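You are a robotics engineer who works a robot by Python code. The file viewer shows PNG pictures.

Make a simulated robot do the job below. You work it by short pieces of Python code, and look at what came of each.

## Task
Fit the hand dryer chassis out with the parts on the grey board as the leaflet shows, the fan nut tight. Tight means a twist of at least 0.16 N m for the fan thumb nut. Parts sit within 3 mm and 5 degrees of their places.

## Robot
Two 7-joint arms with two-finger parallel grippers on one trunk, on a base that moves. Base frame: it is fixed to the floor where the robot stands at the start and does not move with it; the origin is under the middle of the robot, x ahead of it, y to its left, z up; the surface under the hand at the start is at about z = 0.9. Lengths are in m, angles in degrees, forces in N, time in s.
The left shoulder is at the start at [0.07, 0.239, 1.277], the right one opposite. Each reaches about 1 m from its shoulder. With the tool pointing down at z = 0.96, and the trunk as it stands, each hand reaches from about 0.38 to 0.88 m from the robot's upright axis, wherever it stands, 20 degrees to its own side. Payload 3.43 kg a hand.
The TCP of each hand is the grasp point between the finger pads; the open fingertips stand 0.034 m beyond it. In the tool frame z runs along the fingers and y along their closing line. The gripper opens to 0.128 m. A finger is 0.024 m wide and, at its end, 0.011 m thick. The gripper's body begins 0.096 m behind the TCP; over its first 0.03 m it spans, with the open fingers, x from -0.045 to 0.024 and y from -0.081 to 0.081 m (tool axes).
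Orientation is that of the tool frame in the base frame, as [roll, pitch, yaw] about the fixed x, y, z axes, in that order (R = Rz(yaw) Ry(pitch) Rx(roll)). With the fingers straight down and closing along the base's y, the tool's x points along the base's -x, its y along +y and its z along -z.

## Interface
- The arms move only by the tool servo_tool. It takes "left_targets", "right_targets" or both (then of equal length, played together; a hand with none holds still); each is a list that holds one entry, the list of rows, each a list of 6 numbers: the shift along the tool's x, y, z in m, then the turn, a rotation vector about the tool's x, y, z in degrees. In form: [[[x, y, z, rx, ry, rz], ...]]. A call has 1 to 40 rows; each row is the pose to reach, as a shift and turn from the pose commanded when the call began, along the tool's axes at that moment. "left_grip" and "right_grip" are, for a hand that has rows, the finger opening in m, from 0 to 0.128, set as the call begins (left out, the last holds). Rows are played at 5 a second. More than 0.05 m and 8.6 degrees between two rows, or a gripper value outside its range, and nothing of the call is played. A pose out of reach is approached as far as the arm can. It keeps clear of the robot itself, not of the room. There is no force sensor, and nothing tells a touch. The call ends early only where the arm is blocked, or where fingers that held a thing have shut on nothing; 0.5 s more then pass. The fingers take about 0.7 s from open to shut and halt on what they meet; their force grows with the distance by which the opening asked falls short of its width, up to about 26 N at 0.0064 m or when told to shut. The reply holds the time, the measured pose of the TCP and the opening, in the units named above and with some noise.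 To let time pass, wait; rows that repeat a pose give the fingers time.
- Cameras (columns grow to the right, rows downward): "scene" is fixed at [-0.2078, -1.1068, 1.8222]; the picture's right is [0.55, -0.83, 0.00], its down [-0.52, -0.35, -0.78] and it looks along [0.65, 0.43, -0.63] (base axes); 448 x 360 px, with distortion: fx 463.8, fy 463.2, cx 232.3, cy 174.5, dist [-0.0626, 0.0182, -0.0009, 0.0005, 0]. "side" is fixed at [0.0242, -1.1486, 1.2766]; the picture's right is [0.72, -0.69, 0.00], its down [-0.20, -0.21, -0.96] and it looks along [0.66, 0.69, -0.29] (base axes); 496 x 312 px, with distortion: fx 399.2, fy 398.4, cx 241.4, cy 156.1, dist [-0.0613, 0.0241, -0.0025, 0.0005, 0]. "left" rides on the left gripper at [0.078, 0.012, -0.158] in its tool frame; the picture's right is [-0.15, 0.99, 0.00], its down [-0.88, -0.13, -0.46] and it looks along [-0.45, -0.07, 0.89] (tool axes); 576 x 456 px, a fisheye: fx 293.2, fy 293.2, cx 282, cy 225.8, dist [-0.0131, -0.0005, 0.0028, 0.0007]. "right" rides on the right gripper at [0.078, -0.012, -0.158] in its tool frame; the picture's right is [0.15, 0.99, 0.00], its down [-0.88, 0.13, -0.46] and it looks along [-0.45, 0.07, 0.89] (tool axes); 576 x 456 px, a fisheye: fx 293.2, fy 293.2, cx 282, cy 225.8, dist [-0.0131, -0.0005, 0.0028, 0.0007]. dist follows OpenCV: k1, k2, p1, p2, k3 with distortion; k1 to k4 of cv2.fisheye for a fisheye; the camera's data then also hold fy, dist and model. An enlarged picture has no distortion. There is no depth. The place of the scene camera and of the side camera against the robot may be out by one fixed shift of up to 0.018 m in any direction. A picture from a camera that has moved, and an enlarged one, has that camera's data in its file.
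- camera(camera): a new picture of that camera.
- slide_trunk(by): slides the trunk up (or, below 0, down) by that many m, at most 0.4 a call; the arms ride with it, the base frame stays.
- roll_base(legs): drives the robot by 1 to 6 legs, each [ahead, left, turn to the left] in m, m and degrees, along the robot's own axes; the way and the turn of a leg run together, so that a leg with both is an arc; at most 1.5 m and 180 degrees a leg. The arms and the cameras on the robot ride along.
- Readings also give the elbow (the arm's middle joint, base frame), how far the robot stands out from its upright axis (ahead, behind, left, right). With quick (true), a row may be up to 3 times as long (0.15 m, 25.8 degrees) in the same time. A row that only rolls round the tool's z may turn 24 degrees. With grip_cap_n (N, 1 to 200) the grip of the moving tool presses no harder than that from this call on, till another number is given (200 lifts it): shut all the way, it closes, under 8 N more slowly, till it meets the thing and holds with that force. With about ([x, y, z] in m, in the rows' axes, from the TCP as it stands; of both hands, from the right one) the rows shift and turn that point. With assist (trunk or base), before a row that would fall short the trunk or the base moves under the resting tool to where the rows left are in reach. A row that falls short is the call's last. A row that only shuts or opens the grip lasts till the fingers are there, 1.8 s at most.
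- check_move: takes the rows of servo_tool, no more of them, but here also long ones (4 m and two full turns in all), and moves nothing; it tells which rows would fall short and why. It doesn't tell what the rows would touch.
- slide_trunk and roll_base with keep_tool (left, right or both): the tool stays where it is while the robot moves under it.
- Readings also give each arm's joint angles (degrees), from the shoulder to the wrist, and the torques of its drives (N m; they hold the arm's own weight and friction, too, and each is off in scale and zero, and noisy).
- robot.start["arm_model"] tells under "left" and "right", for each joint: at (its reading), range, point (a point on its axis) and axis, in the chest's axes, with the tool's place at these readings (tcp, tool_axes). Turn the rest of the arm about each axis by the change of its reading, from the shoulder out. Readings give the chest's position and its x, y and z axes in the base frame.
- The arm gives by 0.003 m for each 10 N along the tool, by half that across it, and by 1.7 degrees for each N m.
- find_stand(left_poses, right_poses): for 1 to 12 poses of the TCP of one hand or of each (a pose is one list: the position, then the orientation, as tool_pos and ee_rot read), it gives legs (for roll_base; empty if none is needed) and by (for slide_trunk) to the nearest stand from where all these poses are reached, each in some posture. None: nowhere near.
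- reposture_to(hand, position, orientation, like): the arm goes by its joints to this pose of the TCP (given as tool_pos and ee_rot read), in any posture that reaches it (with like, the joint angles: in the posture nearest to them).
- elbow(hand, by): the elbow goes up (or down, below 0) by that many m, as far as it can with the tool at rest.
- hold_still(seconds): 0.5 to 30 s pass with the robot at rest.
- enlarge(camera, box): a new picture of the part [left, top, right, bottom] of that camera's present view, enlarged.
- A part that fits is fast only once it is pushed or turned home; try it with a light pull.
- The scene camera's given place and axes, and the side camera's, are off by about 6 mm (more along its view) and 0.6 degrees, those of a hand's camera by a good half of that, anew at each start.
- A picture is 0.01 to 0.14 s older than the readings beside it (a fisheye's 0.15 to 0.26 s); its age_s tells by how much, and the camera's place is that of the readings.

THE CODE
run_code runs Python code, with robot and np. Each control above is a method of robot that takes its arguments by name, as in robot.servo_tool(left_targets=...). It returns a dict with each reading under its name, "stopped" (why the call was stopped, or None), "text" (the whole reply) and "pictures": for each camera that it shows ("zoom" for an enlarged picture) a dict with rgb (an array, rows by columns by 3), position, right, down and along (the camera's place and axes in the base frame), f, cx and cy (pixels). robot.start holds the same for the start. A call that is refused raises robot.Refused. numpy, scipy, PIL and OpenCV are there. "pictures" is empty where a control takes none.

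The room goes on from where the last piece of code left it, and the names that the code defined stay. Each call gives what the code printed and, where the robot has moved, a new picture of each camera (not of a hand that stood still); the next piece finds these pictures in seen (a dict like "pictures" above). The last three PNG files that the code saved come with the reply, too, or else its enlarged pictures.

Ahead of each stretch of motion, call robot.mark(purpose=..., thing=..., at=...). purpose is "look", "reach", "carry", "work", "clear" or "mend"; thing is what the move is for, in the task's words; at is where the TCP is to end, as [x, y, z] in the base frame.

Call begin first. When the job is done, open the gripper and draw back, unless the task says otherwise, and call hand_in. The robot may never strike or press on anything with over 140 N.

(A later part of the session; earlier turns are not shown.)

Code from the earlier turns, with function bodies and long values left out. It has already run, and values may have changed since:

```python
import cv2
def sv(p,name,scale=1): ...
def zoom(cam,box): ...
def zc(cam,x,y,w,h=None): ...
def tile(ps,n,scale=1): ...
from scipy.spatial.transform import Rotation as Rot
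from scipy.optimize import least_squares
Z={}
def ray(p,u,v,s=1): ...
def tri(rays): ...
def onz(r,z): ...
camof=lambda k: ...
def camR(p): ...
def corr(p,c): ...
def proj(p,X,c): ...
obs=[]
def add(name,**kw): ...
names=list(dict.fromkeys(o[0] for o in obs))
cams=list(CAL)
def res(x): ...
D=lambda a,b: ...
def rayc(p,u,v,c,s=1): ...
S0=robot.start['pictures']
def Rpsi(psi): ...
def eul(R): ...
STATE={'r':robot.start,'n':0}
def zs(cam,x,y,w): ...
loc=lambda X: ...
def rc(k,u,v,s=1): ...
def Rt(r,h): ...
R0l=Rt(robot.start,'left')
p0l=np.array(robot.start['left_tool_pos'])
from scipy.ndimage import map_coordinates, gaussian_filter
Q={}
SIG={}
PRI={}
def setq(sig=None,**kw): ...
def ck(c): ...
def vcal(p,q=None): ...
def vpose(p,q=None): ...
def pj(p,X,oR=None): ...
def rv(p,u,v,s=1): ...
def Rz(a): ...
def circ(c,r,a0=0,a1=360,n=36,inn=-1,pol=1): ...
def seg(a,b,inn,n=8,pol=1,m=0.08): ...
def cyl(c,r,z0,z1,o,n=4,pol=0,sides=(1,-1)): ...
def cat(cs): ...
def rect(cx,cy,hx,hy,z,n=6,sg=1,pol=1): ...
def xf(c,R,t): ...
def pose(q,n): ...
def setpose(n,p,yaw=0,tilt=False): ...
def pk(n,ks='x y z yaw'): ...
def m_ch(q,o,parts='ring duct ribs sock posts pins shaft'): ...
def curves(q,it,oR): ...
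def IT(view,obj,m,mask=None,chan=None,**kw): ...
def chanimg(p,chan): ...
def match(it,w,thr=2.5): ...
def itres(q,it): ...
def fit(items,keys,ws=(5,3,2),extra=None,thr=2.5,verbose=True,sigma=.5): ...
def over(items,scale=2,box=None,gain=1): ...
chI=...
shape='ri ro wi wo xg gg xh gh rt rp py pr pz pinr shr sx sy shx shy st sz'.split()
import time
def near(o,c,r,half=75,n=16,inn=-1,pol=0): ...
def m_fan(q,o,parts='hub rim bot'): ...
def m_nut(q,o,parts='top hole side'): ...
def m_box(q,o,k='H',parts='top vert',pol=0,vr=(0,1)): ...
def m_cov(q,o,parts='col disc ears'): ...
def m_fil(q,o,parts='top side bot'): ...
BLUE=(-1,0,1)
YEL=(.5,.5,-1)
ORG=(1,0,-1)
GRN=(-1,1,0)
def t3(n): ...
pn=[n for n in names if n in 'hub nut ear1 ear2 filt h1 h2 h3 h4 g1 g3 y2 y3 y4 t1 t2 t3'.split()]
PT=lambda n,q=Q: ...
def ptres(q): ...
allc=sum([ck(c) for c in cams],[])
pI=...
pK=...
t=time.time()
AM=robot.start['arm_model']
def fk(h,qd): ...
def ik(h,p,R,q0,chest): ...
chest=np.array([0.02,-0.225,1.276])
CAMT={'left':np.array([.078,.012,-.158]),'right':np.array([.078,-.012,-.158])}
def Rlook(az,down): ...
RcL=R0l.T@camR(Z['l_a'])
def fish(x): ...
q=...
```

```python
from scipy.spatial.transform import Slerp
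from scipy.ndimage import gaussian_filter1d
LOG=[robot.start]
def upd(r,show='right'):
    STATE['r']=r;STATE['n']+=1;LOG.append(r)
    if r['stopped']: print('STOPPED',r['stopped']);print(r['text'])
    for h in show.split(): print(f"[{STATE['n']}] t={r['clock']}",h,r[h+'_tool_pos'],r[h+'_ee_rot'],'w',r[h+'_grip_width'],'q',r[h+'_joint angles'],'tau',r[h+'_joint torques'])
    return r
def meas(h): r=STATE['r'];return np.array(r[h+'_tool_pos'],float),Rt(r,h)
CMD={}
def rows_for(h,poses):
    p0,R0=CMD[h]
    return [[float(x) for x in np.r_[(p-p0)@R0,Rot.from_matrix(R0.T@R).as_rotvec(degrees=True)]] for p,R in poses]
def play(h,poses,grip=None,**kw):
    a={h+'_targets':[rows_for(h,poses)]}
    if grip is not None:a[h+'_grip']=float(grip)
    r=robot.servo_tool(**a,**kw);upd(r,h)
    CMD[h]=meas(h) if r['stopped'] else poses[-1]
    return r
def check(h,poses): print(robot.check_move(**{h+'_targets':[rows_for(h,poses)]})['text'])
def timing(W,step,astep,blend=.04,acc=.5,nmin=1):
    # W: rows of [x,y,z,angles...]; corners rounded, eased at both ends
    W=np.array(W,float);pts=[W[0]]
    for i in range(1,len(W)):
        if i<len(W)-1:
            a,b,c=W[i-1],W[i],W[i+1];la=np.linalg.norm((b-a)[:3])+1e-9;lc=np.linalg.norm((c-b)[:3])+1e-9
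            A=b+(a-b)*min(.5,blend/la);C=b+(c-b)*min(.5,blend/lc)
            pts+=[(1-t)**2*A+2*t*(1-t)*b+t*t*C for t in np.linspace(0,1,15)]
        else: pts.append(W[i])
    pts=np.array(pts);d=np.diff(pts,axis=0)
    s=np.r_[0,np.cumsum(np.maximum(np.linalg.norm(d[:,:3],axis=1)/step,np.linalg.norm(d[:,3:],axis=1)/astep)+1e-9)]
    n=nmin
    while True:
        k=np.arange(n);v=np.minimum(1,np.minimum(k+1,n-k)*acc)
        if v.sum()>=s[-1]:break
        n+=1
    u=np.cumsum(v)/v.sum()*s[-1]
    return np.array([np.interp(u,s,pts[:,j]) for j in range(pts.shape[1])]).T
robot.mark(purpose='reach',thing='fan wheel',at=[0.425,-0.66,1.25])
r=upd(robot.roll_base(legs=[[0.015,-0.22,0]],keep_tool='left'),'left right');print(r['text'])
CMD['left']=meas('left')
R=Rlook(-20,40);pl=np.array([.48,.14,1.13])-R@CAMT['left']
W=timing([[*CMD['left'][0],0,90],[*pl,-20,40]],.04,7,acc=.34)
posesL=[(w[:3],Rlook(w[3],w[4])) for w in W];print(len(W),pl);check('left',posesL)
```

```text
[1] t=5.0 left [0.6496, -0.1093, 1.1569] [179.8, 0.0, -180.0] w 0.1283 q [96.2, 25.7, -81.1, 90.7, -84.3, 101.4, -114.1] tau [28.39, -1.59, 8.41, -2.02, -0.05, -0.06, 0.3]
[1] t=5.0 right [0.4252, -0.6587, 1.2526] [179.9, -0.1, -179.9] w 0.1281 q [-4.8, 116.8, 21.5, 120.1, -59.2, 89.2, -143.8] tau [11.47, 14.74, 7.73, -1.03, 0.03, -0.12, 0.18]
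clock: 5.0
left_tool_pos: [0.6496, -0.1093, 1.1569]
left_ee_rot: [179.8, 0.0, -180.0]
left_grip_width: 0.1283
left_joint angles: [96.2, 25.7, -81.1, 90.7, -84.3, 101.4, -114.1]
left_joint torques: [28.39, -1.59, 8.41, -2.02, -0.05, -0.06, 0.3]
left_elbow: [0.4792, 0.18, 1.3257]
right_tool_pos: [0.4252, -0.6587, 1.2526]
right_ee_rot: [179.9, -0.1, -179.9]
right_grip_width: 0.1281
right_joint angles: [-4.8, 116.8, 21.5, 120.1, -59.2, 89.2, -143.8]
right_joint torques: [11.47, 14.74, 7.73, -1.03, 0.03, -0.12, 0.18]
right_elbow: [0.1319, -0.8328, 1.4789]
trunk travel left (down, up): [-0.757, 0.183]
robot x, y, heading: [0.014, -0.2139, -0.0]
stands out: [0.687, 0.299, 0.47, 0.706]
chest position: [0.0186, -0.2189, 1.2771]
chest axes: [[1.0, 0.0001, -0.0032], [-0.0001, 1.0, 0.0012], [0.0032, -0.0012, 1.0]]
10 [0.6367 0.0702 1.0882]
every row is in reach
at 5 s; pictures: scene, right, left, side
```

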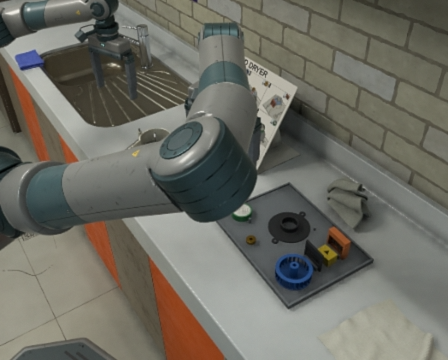

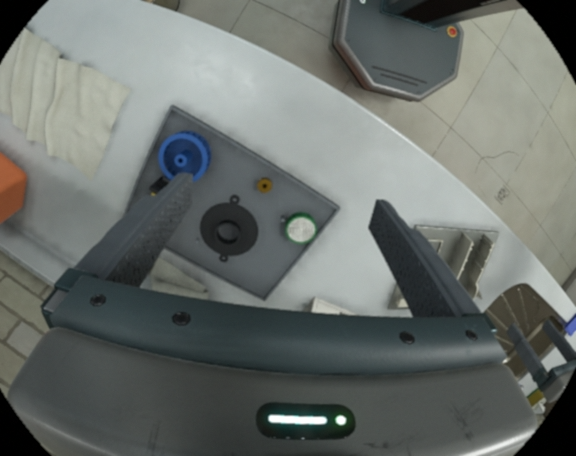

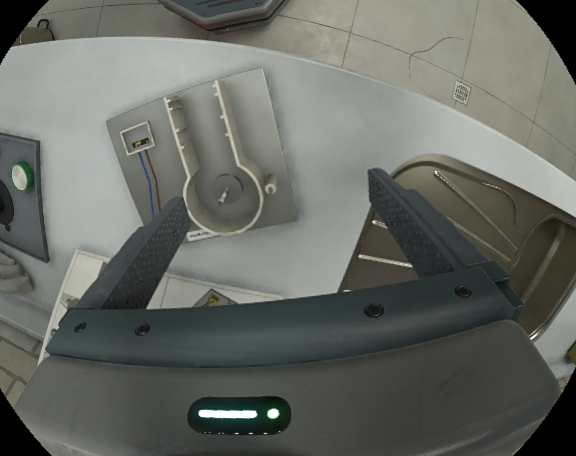

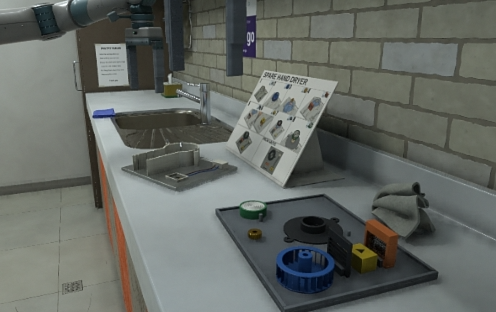

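```python
FULL={}
def full(cam):
    if cam not in FULL or FULL[cam]['n']!=STATE['n']:
        p=robot.camera(camera=cam)['pictures'][cam];p['cam']=cam;p['n']=STATE['n'];FULL[cam]=p
    return FULL[cam]
def pjfull(p,X):
    o,R=vpose(p);x=((np.atleast_2d(X)-o)@R).astype(float)
    K=np.array([[p['f'],0,p['cx']],[0,p['fy'],p['cy']],[0,0,1.]])
    if p['model']=='fisheye': return cv2.fisheye.projectPoints(x[None],np.zeros(3),np.zeros(3),K,np.array(p['dist']))[0].reshape(-1,2)
    return cv2.projectPoints(x,np.zeros(3),np.zeros(3),K,np.array(p['dist']))[0].reshape(-1,2)
def look(cam,X,size):
    p=full(cam);u,v=pjfull(p,X)[0];H,W=p['rgb'].shape[:2]
    w=p['f']*size/np.linalg.norm(np.array(X)-p['position']);w=min(max(w,{'scene':60,'side':66}.get(cam,70)),H-2)
    h=w if cam in('left','right') else w*H/W
    return zs(cam,np.clip(u,w/2,W-w/2-1),np.clip(v,h/2,H-h/2-1),w)
pos=lambda n:pose(Q,n)[1]
for n,s in(('fan',.11),('nut',.05),('cov',.16),('fil',.08)): Z['r1_'+n]=look('right',pos(n),s)
Z['l1_a']=look('left',pos('ch'),.13)
for h in('left','right'):
    p,R=meas(h);print(h,(full(h)['position']-p)@R,Rot.from_matrix(R.T@camR(full(h))).as_euler('xyz',degrees=True))
    p=np.array(robot.start[h+'_tool_pos']);R=Rt(robot.start,h);print(h,(S0[h]['position']-p)@R,Rot.from_matrix(R.T@camR(S0[h])).as_euler('xyz',degrees=True))
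i1=[IT('r1_fan','fan',m_fan,chan=BLUE),IT('r1_nut','nut',m_nut,chan=YEL,parts='top hole'),IT('r1_cov','cov',m_cov),IT('r1_fil','fil',m_fil,chan=GRN,parts='top'),IT('l1_a','ch',m_ch)]
sv(tile([over(i,1) for i in (i1[0],i1[2],i1[3],i1[4])],2),'a.png')
robot.mark(purpose='clear',thing='hand dryer chassis',at=[float(x) for x in pl])
r=play('left',posesL,grip=0.015)
```

```text
left [ 0.0775  0.0125 -0.1595] [-27.0739  -0.0093  98.459 ]
left [ 0.077   0.0104 -0.1575] [-27.1596  -0.1195  98.4978]
right [ 0.0771 -0.0128 -0.1574] [-27.1144   0.0097  81.6556]
right [ 0.0767 -0.0124 -0.1571] [-27.1576   0.0909  81.6481]
[2] t=8.0 left [0.635, 0.0696, 1.0894] [-179.5, 49.9, 160.3] w 0.0152 q [76.8, 68.5, -80.2, 129.3, -132.4, 54.8, -128.0] tau [16.59, 3.35, 8.72, 1.25, -0.65, -0.53, 0.28]
at 8 s; pictures: scene, left, side, a.png
```

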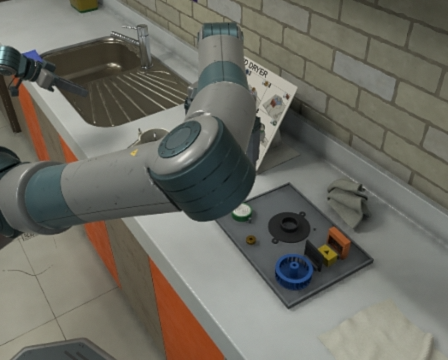

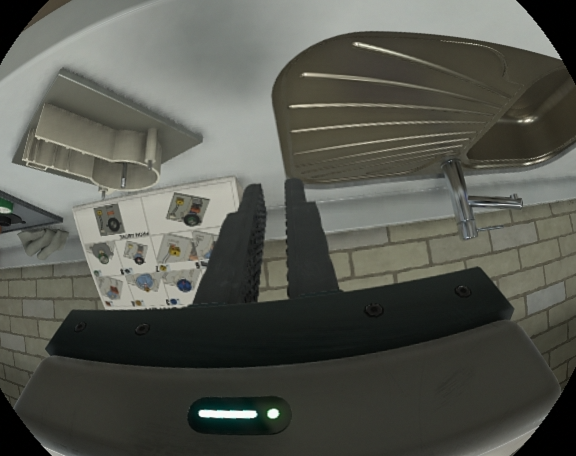

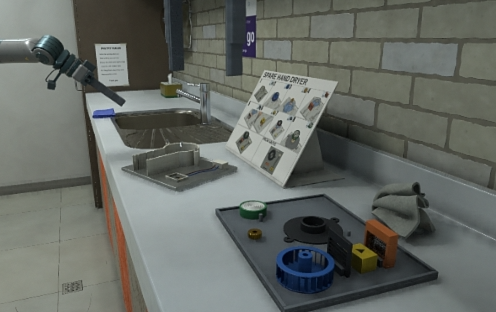

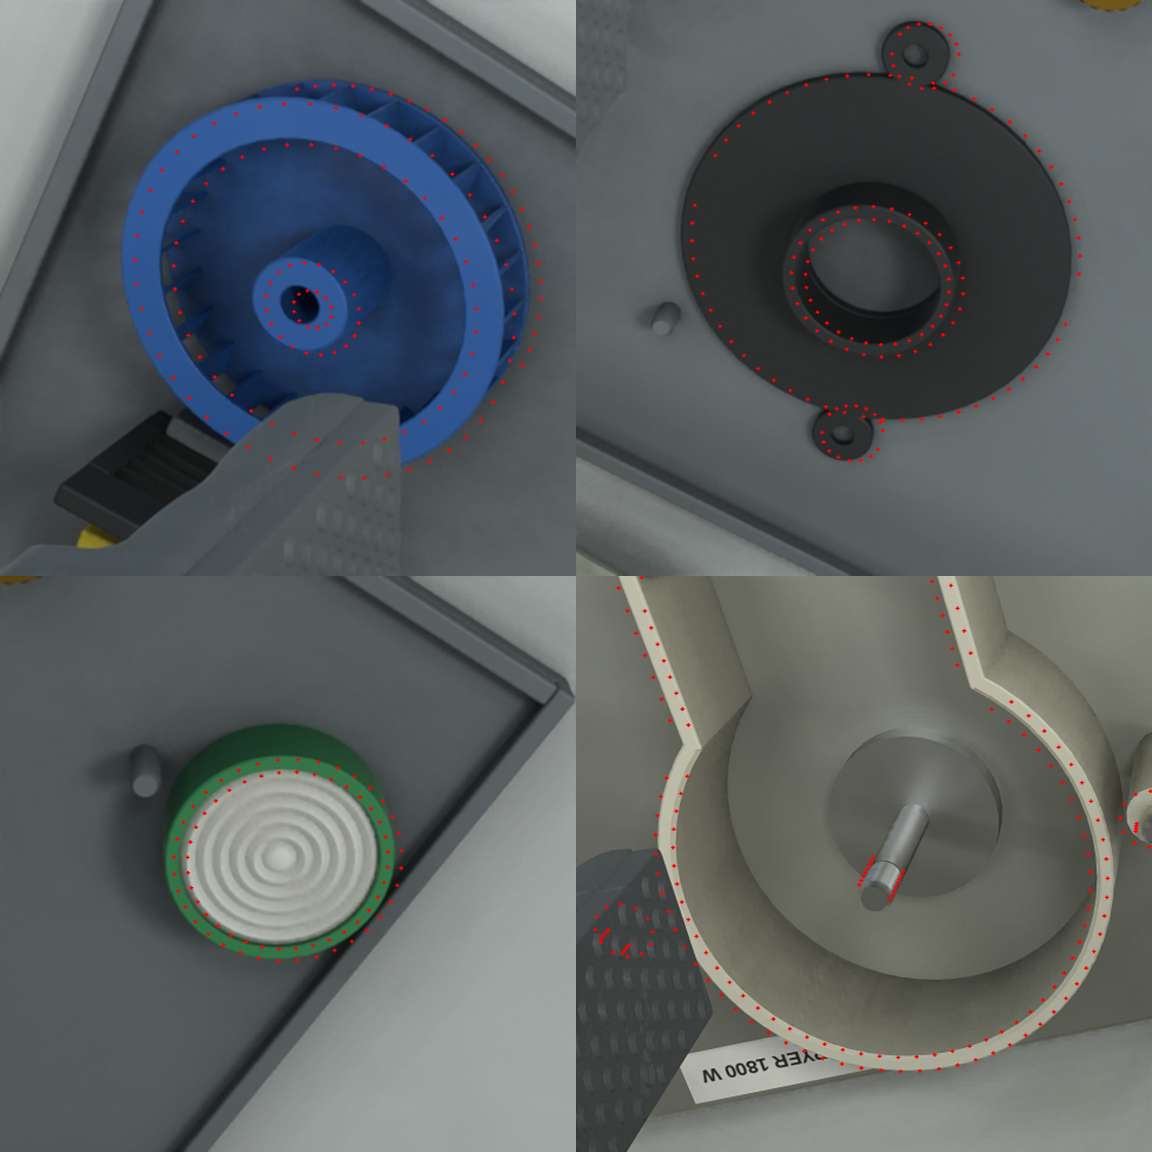

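```python
def flip(p): return np.ascontiguousarray((p['rgb'] if isinstance(p,dict) else p)[::-1,::-1])
def upright(p,scale=1.):
    # re-aim an off-axis enlargement at its own centre, with the vertical up
    H,W=p['rgb'].shape[:2];o,R=vpose(p);K=np.array([[p['f'],0,p['cx']],[0,p['f'],p['cy']],[0,0,1]])
    d=R@np.linalg.solve(K,[W/2,H/2,1]);L=np.linalg.norm(d);d/=L;x=np.cross(d,[0,0,1]);x/=np.linalg.norm(x);R2=np.array([x,np.cross(d,x),d]).T
    f=p['f']*L**1.5*scale;W2,H2=int(W*scale),int(H*scale);K2=np.array([[f,0,W2/2],[0,f,H2/2],[0,0,1]])
    im=cv2.warpPerspective(p['rgb'],K2@R2.T@R@np.linalg.inv(K),(W2,H2),flags=cv2.INTER_CUBIC);return im
a=zs('left',188,232,80);b=zs('left',125,268,85);c=zs('left',110,220,60)
sv(flip(a),'a.png',2);sv(flip(b),'b.png',2)
Z['l2_a']=look('left',pos('ch'),.17);Z['l2_b']=look('left',[.59,-.205,.96],.14)
i2=[IT('l2_a','ch',m_ch),IT('l2_b','ch',m_ch,parts='ring duct ribs')]
sv(tile([flip(c)]+[flip(over(i,1)) for i in i2],3),'c.png')
```

```text
at 8 s; pictures: a.png, b.png, c.png
```

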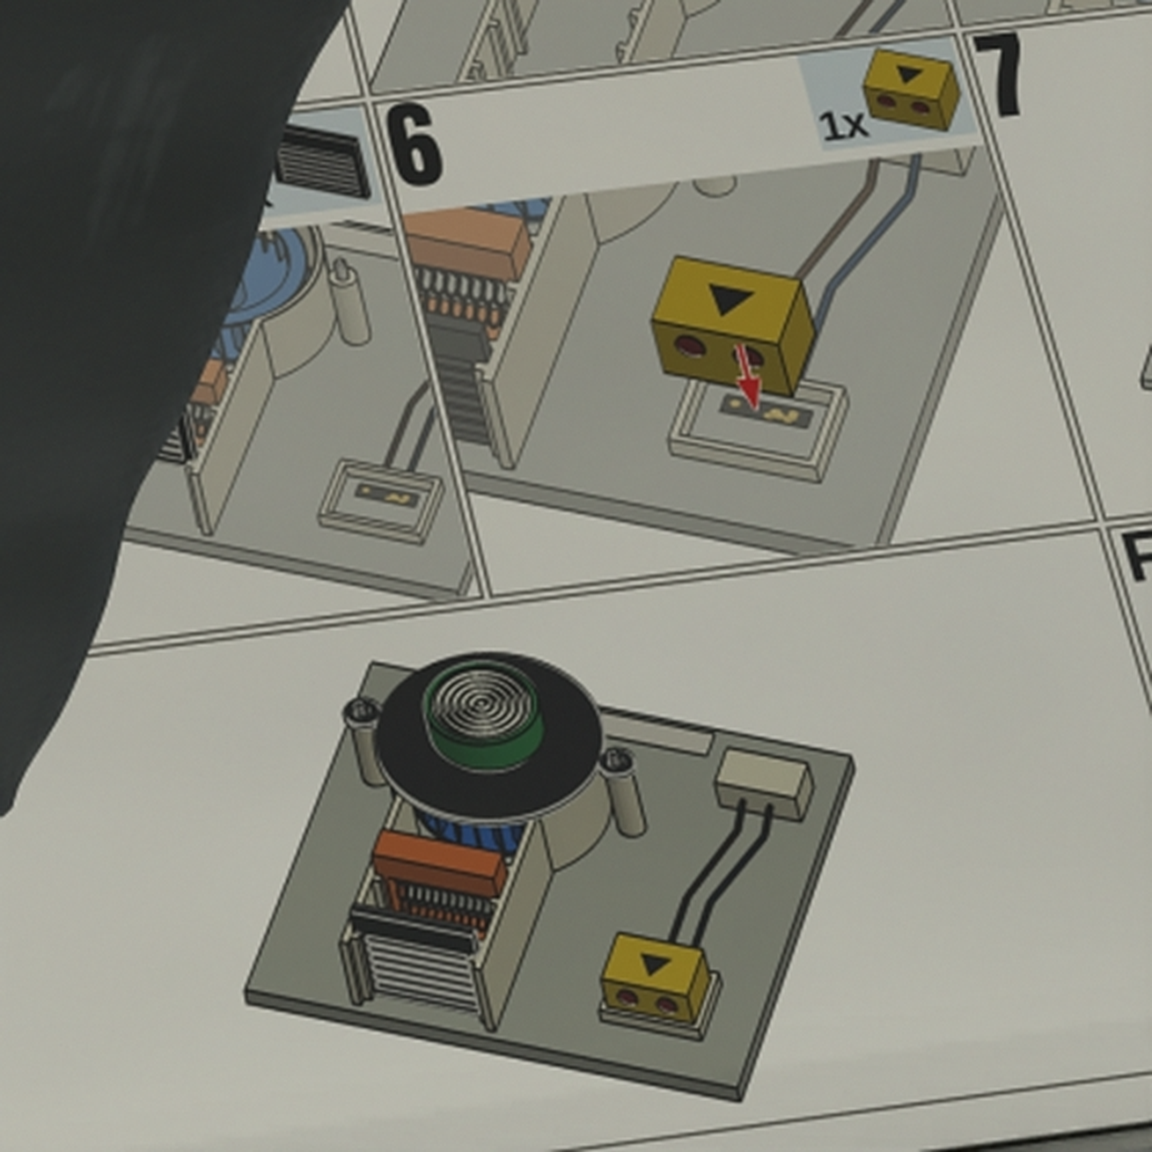

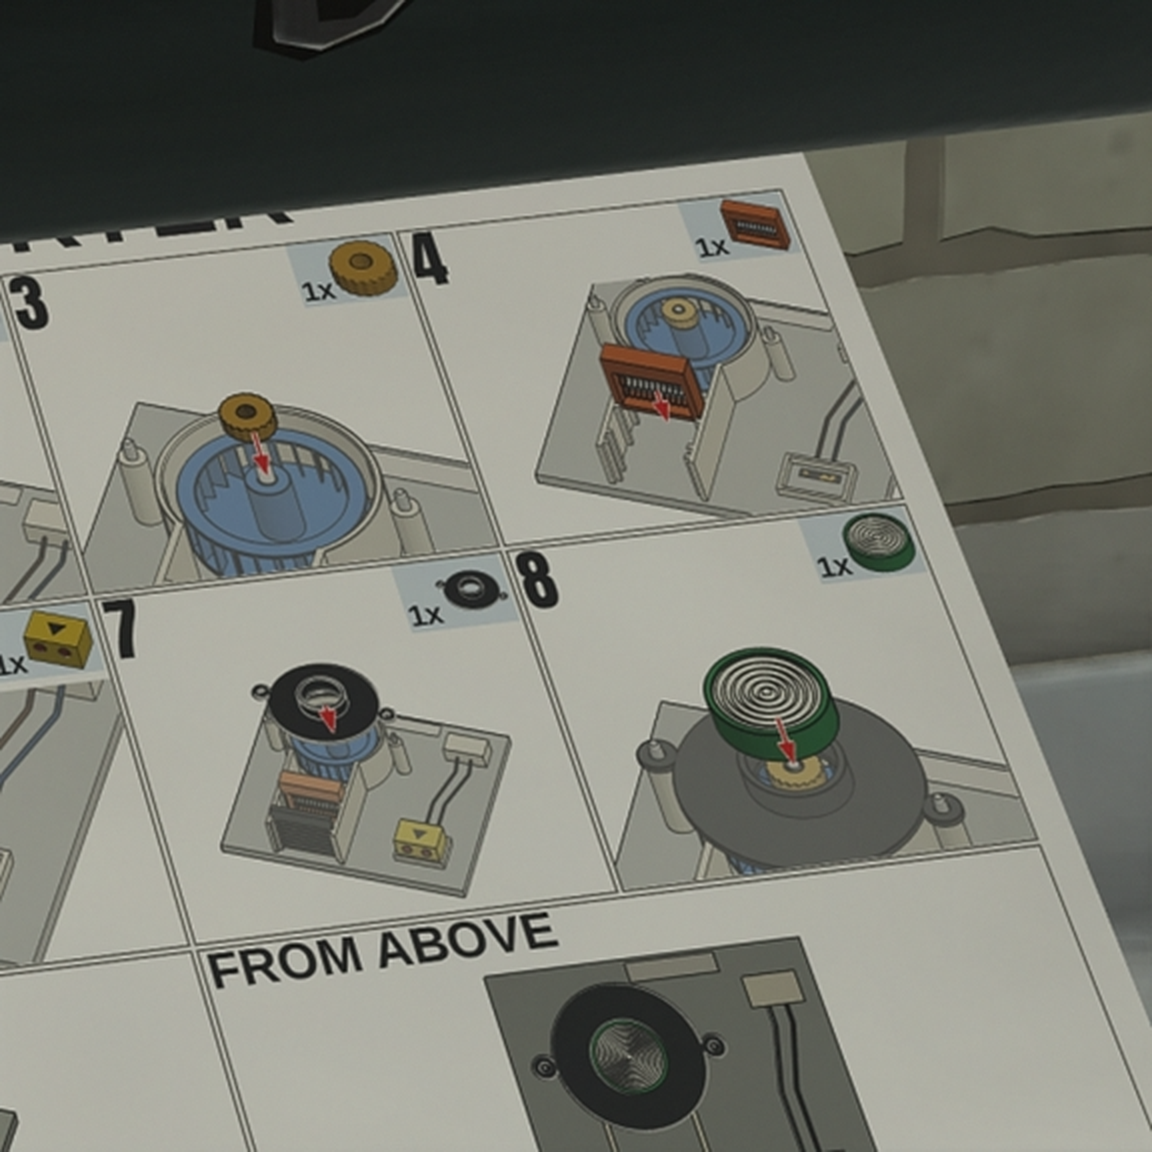

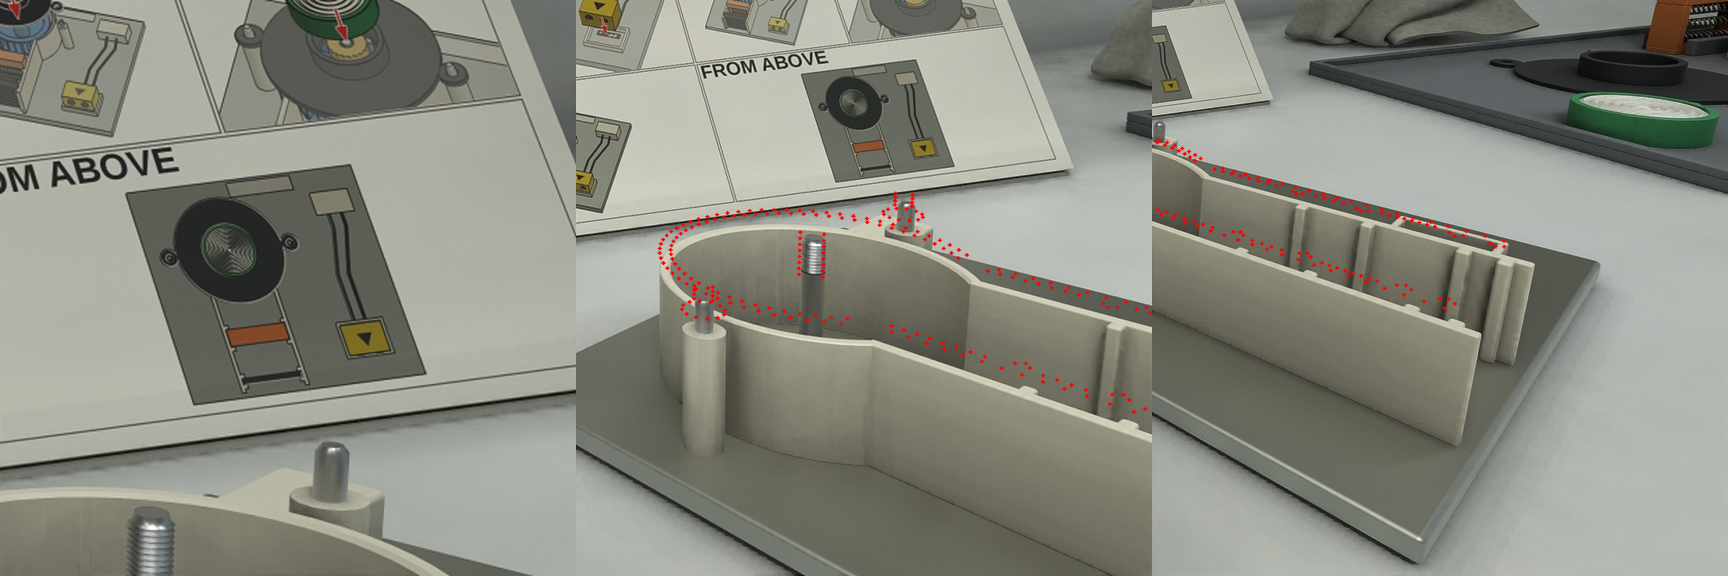

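```python
def sk(cam,n,sp=.0007,sr=.0015):
    ks=[f'{cam}@{n}_{i}' for i in range(6)]
    for i,k in enumerate(ks):
        if k not in Q: Q[k]=0.;PRI[k]=0.;SIG[k]=sp if i<3 else sr
    return ks
def coarse(it,rng=30):
    p=it['p'];oR=vpose(p);X,T,I,pol=curves(Q,it,oR)
    u=pj(p,X,oR);t=pj(p,X+1e-4*T,oR)-u;t/=np.linalg.norm(t,axis=1)[:,None]+1e-12
    n=np.c_[-t[:,1],t[:,0]];n*=np.sign(((pj(p,X+1e-4*I,oR)-u)*n).sum(1))[:,None]
    g=gaussian_filter(chanimg(p,it['chan']),1.2);gy,gx=np.gradient(g)
    d=np.mgrid[-rng:rng+1,-rng:rng+1].reshape(2,-1).T;pts=u[None]+d[:,None]
    a=map_coordinates(gx,[pts[...,1],pts[...,0]],order=1)*n[:,0]+map_coordinates(gy,[pts[...,1],pts[...,0]],order=1)*n[:,1]
    a=np.where(pol==0,abs(a),a*pol);return d[np.tanh(a/4).sum(1).argmax()]
def seat(its,keys,rng=30):
    # move the given parameters so that each model lands on its best 2-D shift
    tg=[]
    for it in its:
        p=it['p'];oR=vpose(p);u=pj(p,curves(Q,it,oR)[0],oR);H,W=p['rgb'].shape[:2];ok=(u>0).all(1)&(u[:,0]<W)&(u[:,1]<H);tg.append((ok,u+coarse(it,rng)))
    x0=np.array([Q[k] for k in keys]);sc=np.array([.3 if k.split('.')[-1] in('yaw','rx','ry') else .001 for k in keys])
    def f(y):
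        q=dict(Q);q.update(zip(keys,x0+y*sc));r=[y*.3]
        for it,(ok,u) in zip(its,tg):
            oR=vpose(it['p'],q);r.append((pj(it['p'],curves(q,it,oR)[0],oR)-u)[ok].ravel()*.2)
        return np.concatenate(r)
    Q.update(zip(keys,map(float,x0+sc*least_squares(f,np.zeros(len(keys))).x)))
i1[0]['mask']=[[(150,576),(230,450),(320,385),(410,395),(410,576)]];i1[4]['mask']=[[(0,280),(85,265),(140,430),(90,576),(0,576)]]
for its,ks in((i1[:4],sk('right',1)),(i1[4:],sk('left',1)),(i2,sk('left',2))):
    seat(its,ks);fit(its,ks,ws=(4,2.5,1.5),thr=1.5)
ALL=chI+sum(pI.values(),[])+i1+i2
SK=sk('right',0)+sk('left',0)+sk('right',1)+sk('left',1)+sk('left',2)
t=time.time()
fit(ALL,pk('ch')+allc+SK+shape+sum(pK.values(),[]),ws=(1.5,),thr=1.5,sigma=1.);print(time.time()-t)
```

```text
128:0.56 46:0.72 129:0.64 72:0.34
right@1_0=-0.0001(0.0002)  right@1_1=0.0018(0.0002)  right@1_2=0.0020(0.0001)  right@1_3=0.0020(0.0004)  right@1_4=0.0044(0.0004)  right@1_5=0.0017(0.0002)
142:0.33
left@1_0=-0.0012(0.0003)  left@1_1=0.0002(0.0003)  left@1_2=0.0030(0.0002)  left@1_3=-0.0007(0.0008)  left@1_4=-0.0012(0.0009)  left@1_5=0.0006(0.0006)
197:0.66 116:0.48
left@2_0=-0.0017(0.0002)  left@2_1=0.0055(0.0002)  left@2_2=0.0046(0.0002)  left@2_3=-0.0029(0.0004)  left@2_4=-0.0011(0.0005)  left@2_5=0.0021(0.0004)
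156:0.31 128:0.30 93:0.23 170:0.54 48:0.18 276:0.54 237:0.32 48:0.21 143:0.63 141:0.64 139:0.52 66:0.49 67:0.62 66:0.56 69:0.33 58:0.42 65:0.32 56:0.29 48:0.38 56:0.28 63:0.23 65:0.54 50:0.37 123:0.27 112:0.49 98:0.36 97:0.36 61:0.25 127:0.49 46:0.59 129:0.45 72:0.24 142:0.31 197:0.63 116:0.45
ch.x=0.7040(0.0009)  ch.y=-0.1926(0.0014)  ch.z=0.9578(0.0010)  ch.yaw=4.0097(0.0929)  scene0=-0.0002(0.0023)  scene1=0.0012(0.0016)  scene2=0.0050(0.0033)  scene3=-0.0011(0.0007)  scene4=-0.0013(0.0013)  scene5=0.0009(0.0011)  side0=0.0064(0.0020)  side1=0.0047(0.0013)  side2=0.0071(0.0028)  side3=0.0022(0.0005)  side4=0.0016(0.0015)  side5=0.0029(0.0007)  left0=0.0039(0.0015)  left1=0.0006(0.0009)  left2=0.0044(0.0011)  left3=-0.0001(0.0011)  left4=-0.0010(0.0017)  left5=0.0009(0.0014)  right0=-0.0018(0.0015)  right1=-0.0016(0.0013)  right2=0.0009(0.0013)  right3=-0.0000(0.0013)  right4=-0.0011(0.0014)  right5=0.0036(0.0017)  right@0_0=0.0005(0.0006)  right@0_1=-0.0006(0.0006)  right@0_2=-0.0009(0.0005)  right@0_3=-0.0007(0.0011)  right@0_4=-0.0014(0.0011)  right@0_5=-0.0004(0.0010)  left@0_0=0.0008(0.0005)  left@0_1=-0.0005(0.0005)  left@0_2=-0.0013(0.0005)  left@0_3=0.0010(0.0011)  left@0_4=0.0005(0.0011)  left@0_5=-0.0010(0.0010)  right@1_0=-0.0007(0.0006)  right@1_1=0.0004(0.0006)  right@1_2=0.0010(0.0005)  right@1_3=0.0007(0.0011)  right@1_4=0.0012(0.0011)  right@1_5=0.0009(0.0011)  left@1_0=-0.0006(0.0005)  left@1_1=-0.0002(0.0006)  left@1_2=0.0014(0.0005)  left@1_3=0.0004(0.0012)  left@1_4=-0.0001(0.0012)  left@1_5=0.0002(0.0011)  left@2_0=0.0002(0.0006)  left@2_1=0.0008(0.0006)  left@2_2=0.0004(0.0006)  left@2_3=-0.0014(0.0011)  left@2_4=-0.0006(0.0011)  left@2_5=0.0010(0.0011)  ri=0.0499(0.0001)  ro=0.0541(0.0001)  wi=0.0322(0.0001)  wo=0.0360(0.0001)  xg=-0.1384(0.0003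)  gg=0.0036(0.0001)  xh=-0.0923(0.0002)  gh=0.0097(0.0001)  rt=0.0037(0.0001)  rp=0.0282(0.0001)  py=0.0661(0.0002)  pr=0.0070(0.0001)  pz=0.0006(0.0001)  pinr=0.0030(0.0000)  shr=0.0039(0.0000)  sx=-0.1101(0.0003)  sy=-0.1103(0.0003)  shx=0.0193(0.0001)  shy=0.0254(0.0001)  st=0.0027(0.0000)  sz=-0.0381(0.0001)  fan.x=0.4834(0.0014)  fan.y=-0.8237(0.0019)  fan.z=0.9482(0.0011)  hubr=0.0109(0.0000)  holr=0.0045(0.0001)  fro=0.0451(0.0001)  fri=0.0360(0.0001)  frz=-0.0102(0.0001)  fh=0.0392(0.0001)  nut.x=0.5208(0.0013)  nut.y=-0.6779(0.0017)  nut.z=0.9206(0.0011)  nr=0.0130(0.0000)  nhr=0.0043(0.0000)  nh=0.0091(0.0001)  hea.x=0.6163(0.0015)  hea.y=-0.8803(0.0020)  hea.z=0.9677(0.0011)  hea.yaw=-25.1899(0.1676)  Hx=0.0090(0.0001)  Hy=0.0312(0.0001)  Hh=0.0591(0.0002)  gri.x=0.5436(0.0014)  gri.y=-0.8463(0.0019)  gri.z=0.9679(0.0011)  gri.yaw=-25.0918(0.1385)  Gx=0.0029(0.0000)  Gy=0.0312(0.0001)  sen.x=0.5754(0.0015)  sen.y=-0.8687(0.0020)  sen.z=0.9358(0.0011)  sen.yaw=-20.4047(0.2922)  Sx=0.0155(0.0001)  Sy=0.0218(0.0001)  Sh=0.0272(0.0001)  cov.x=0.6241(0.0013)  cov.y=-0.7367(0.0018)  cov.z=0.9280(0.0011)  cov.yaw=-95.9621(0.1082)  cro=0.0249(0.0001)  cri=0.0210(0.0001)  cR=0.0579(0.0001)  cz=-0.0159(0.0001)  cey=0.0660(0.0002)  cer=0.0094(0.0001)  cez=-0.0160(0.0001)  ct=0.0034(0.0002)  fil.x=0.5951(0.0012)  fil.y=-0.6005(0.0016)  fil.z=0.9278(0.0011)  Fo=0.0290(0.0001)  Fi=0.0254(0.0001)  Fh=0.0192(0.0001)
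19.540521383285522
at 8 s; pictures: none, as the robot has not moved
```

```python
fl=lambda a:[float(x) for x in a]
f=pos('fan')
robot.mark(purpose='reach',thing='fan wheel',at=fl([f[0],f[1],f[2]+.016]))
tp=np.array([f[0],f[1],1.07])
r=upd(robot.reposture_to(hand='right',position=fl(tp),orientation=fl(eul(Rpsi(-86))),like=[98,85,-93,102,-88,95,-77]));print(r['text'])
CMD['right']=(tp,Rpsi(-86))
```

```text
[3] t=14.4 right [0.4834, -0.824, 1.0701] [180.0, 0.1, 94.1] w 0.1281 q [71.0, 85.6, -65.2, 101.6, -90.4, 95.9, -78.5] tau [14.35, 5.89, 9.7, 3.78, 0.17, -0.02, 0.3]
clock: 14.4
left_tool_pos: [0.6347, 0.0692, 1.0896]
left_ee_rot: [-179.5, 49.9, 160.3]
left_grip_width: 0.0152
left_joint angles: [76.4, 68.6, -80.4, 129.3, -132.8, 54.6, -127.8]
left_joint torques: [15.77, 2.45, 8.5, 0.53, -0.62, -0.66, 0.26]
left_elbow: [0.2678, 0.4088, 1.2417]
right_tool_pos: [0.4834, -0.824, 1.0701]
right_ee_rot: [180.0, 0.1, 94.1]
right_grip_width: 0.1281
right_joint angles: [71.0, 85.6, -65.2, 101.6, -90.4, 95.9, -78.5]
right_joint torques: [14.35, 5.89, 9.7, 3.78, 0.17, -0.02, 0.3]
right_elbow: [0.149, -0.8809, 1.2732]
trunk travel left (down, up): [-0.757, 0.183]
robot x, y, heading: [0.0139, -0.2139, -0.0]
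stands out: [0.658, 0.299, 0.7, 0.731]
chest position: [0.0193, -0.2175, 1.2792]
chest axes: [[1.0, 0.0001, -0.0028], [-0.0001, 1.0, 0.0006], [0.0028, -0.0006, 1.0]]
at 14 s; pictures: scene, right, side
```

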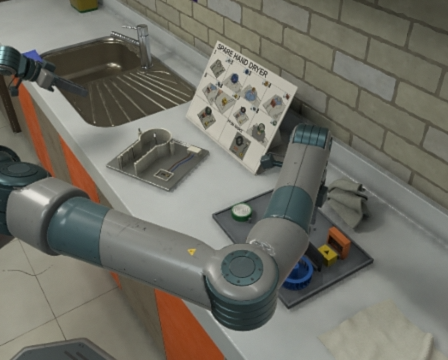

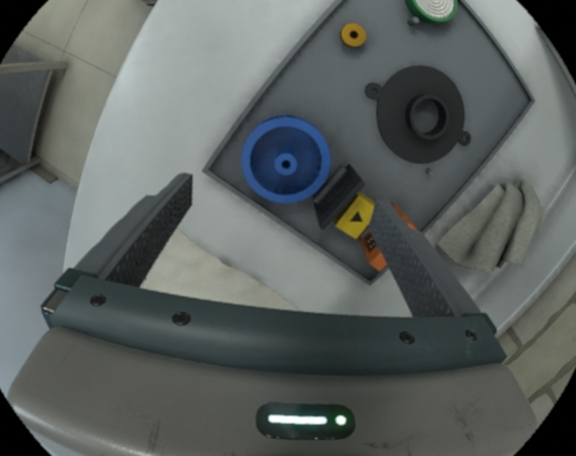

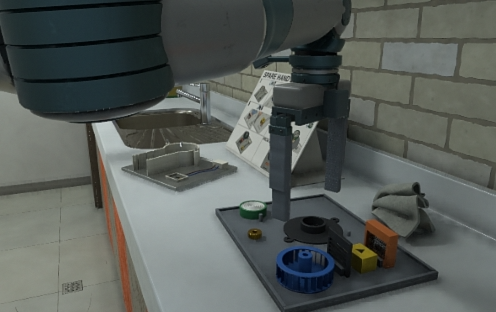

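```python
for n,s in(('fan',.11),('nut',.05),('cov',.16),('gri',.12)): Z['r3_'+n]=look('right',pos(n),s)
Z['sc3_a']=look('scene',[.67,-.2,.95],.2)
Z['r3_f1']=zs('right',140,230,135);Z['r3_f2']=zs('right',420,255,135)
Z['sd3_f']=look('side',tp-[0,0,.02],.16)
i3=[IT('r3_fan','fan',m_fan,chan=BLUE),IT('r3_nut','nut',m_nut,chan=YEL,parts='top hole'),IT('r3_cov','cov',m_cov),IT('r3_gri','gri',m_box,k='G',parts='top')]
def m_fing(q,o,w=.128,sides=(1,-1),z0=-.06,parts='near far tip'):
    cs=[]
    for s in sides:
        y=s*(w/2+q['fy']);
        if 'far' in parts: cs+=[seg([-q['fx'],y,z0],[-q['fx'],y,.034],[1,0,0],20,0,.03)]
        if 'near' in parts: cs+=[seg([q['fx'],y,z0],[q['fx'],y,.034],[-1,0,0],20,0,.03)]
        if 'tip' in parts: cs+=[seg([-q['fx'],y,.034],[q['fx'],y,.034],[0,0,-1],10,0)]
    return cat(cs)
setq(fx=.012,fy=.001)
def settool(n=None):
    p,R=meas('right');n=n or f"T{STATE['n']}";psi=np.degrees(np.arctan2(R[1,0],R[0,0]))
    TOOL[n]=(R,p);return n
TOOL={}
_pose=pose
def pose(q,n):
    if n in TOOL: return TOOL[n]
    return _pose(q,n)
settool()
f3=[IT('r3_f1','T3',m_fing),IT('r3_f2','T3',m_fing),IT('sd3_f','T3',m_fing)]
sv(tile([over(i,1) for i in i3],2),'a.png');sv(tile([over(i,1.4,gain=1.6) for i in f3[:2]],2),'b.png');sv(over(f3[2],2.5,gain=1.5),'c.png')
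p,R=meas('right');print((full('right')['position']-p)@R,Rot.from_matrix(R.T@camR(full('right'))).as_euler('xyz',degrees=True))
```

```text
[ 0.0779 -0.0119 -0.1578] [-27.1145   0.0375  81.4215]
at 14 s; pictures: a.png, b.png, c.png
```

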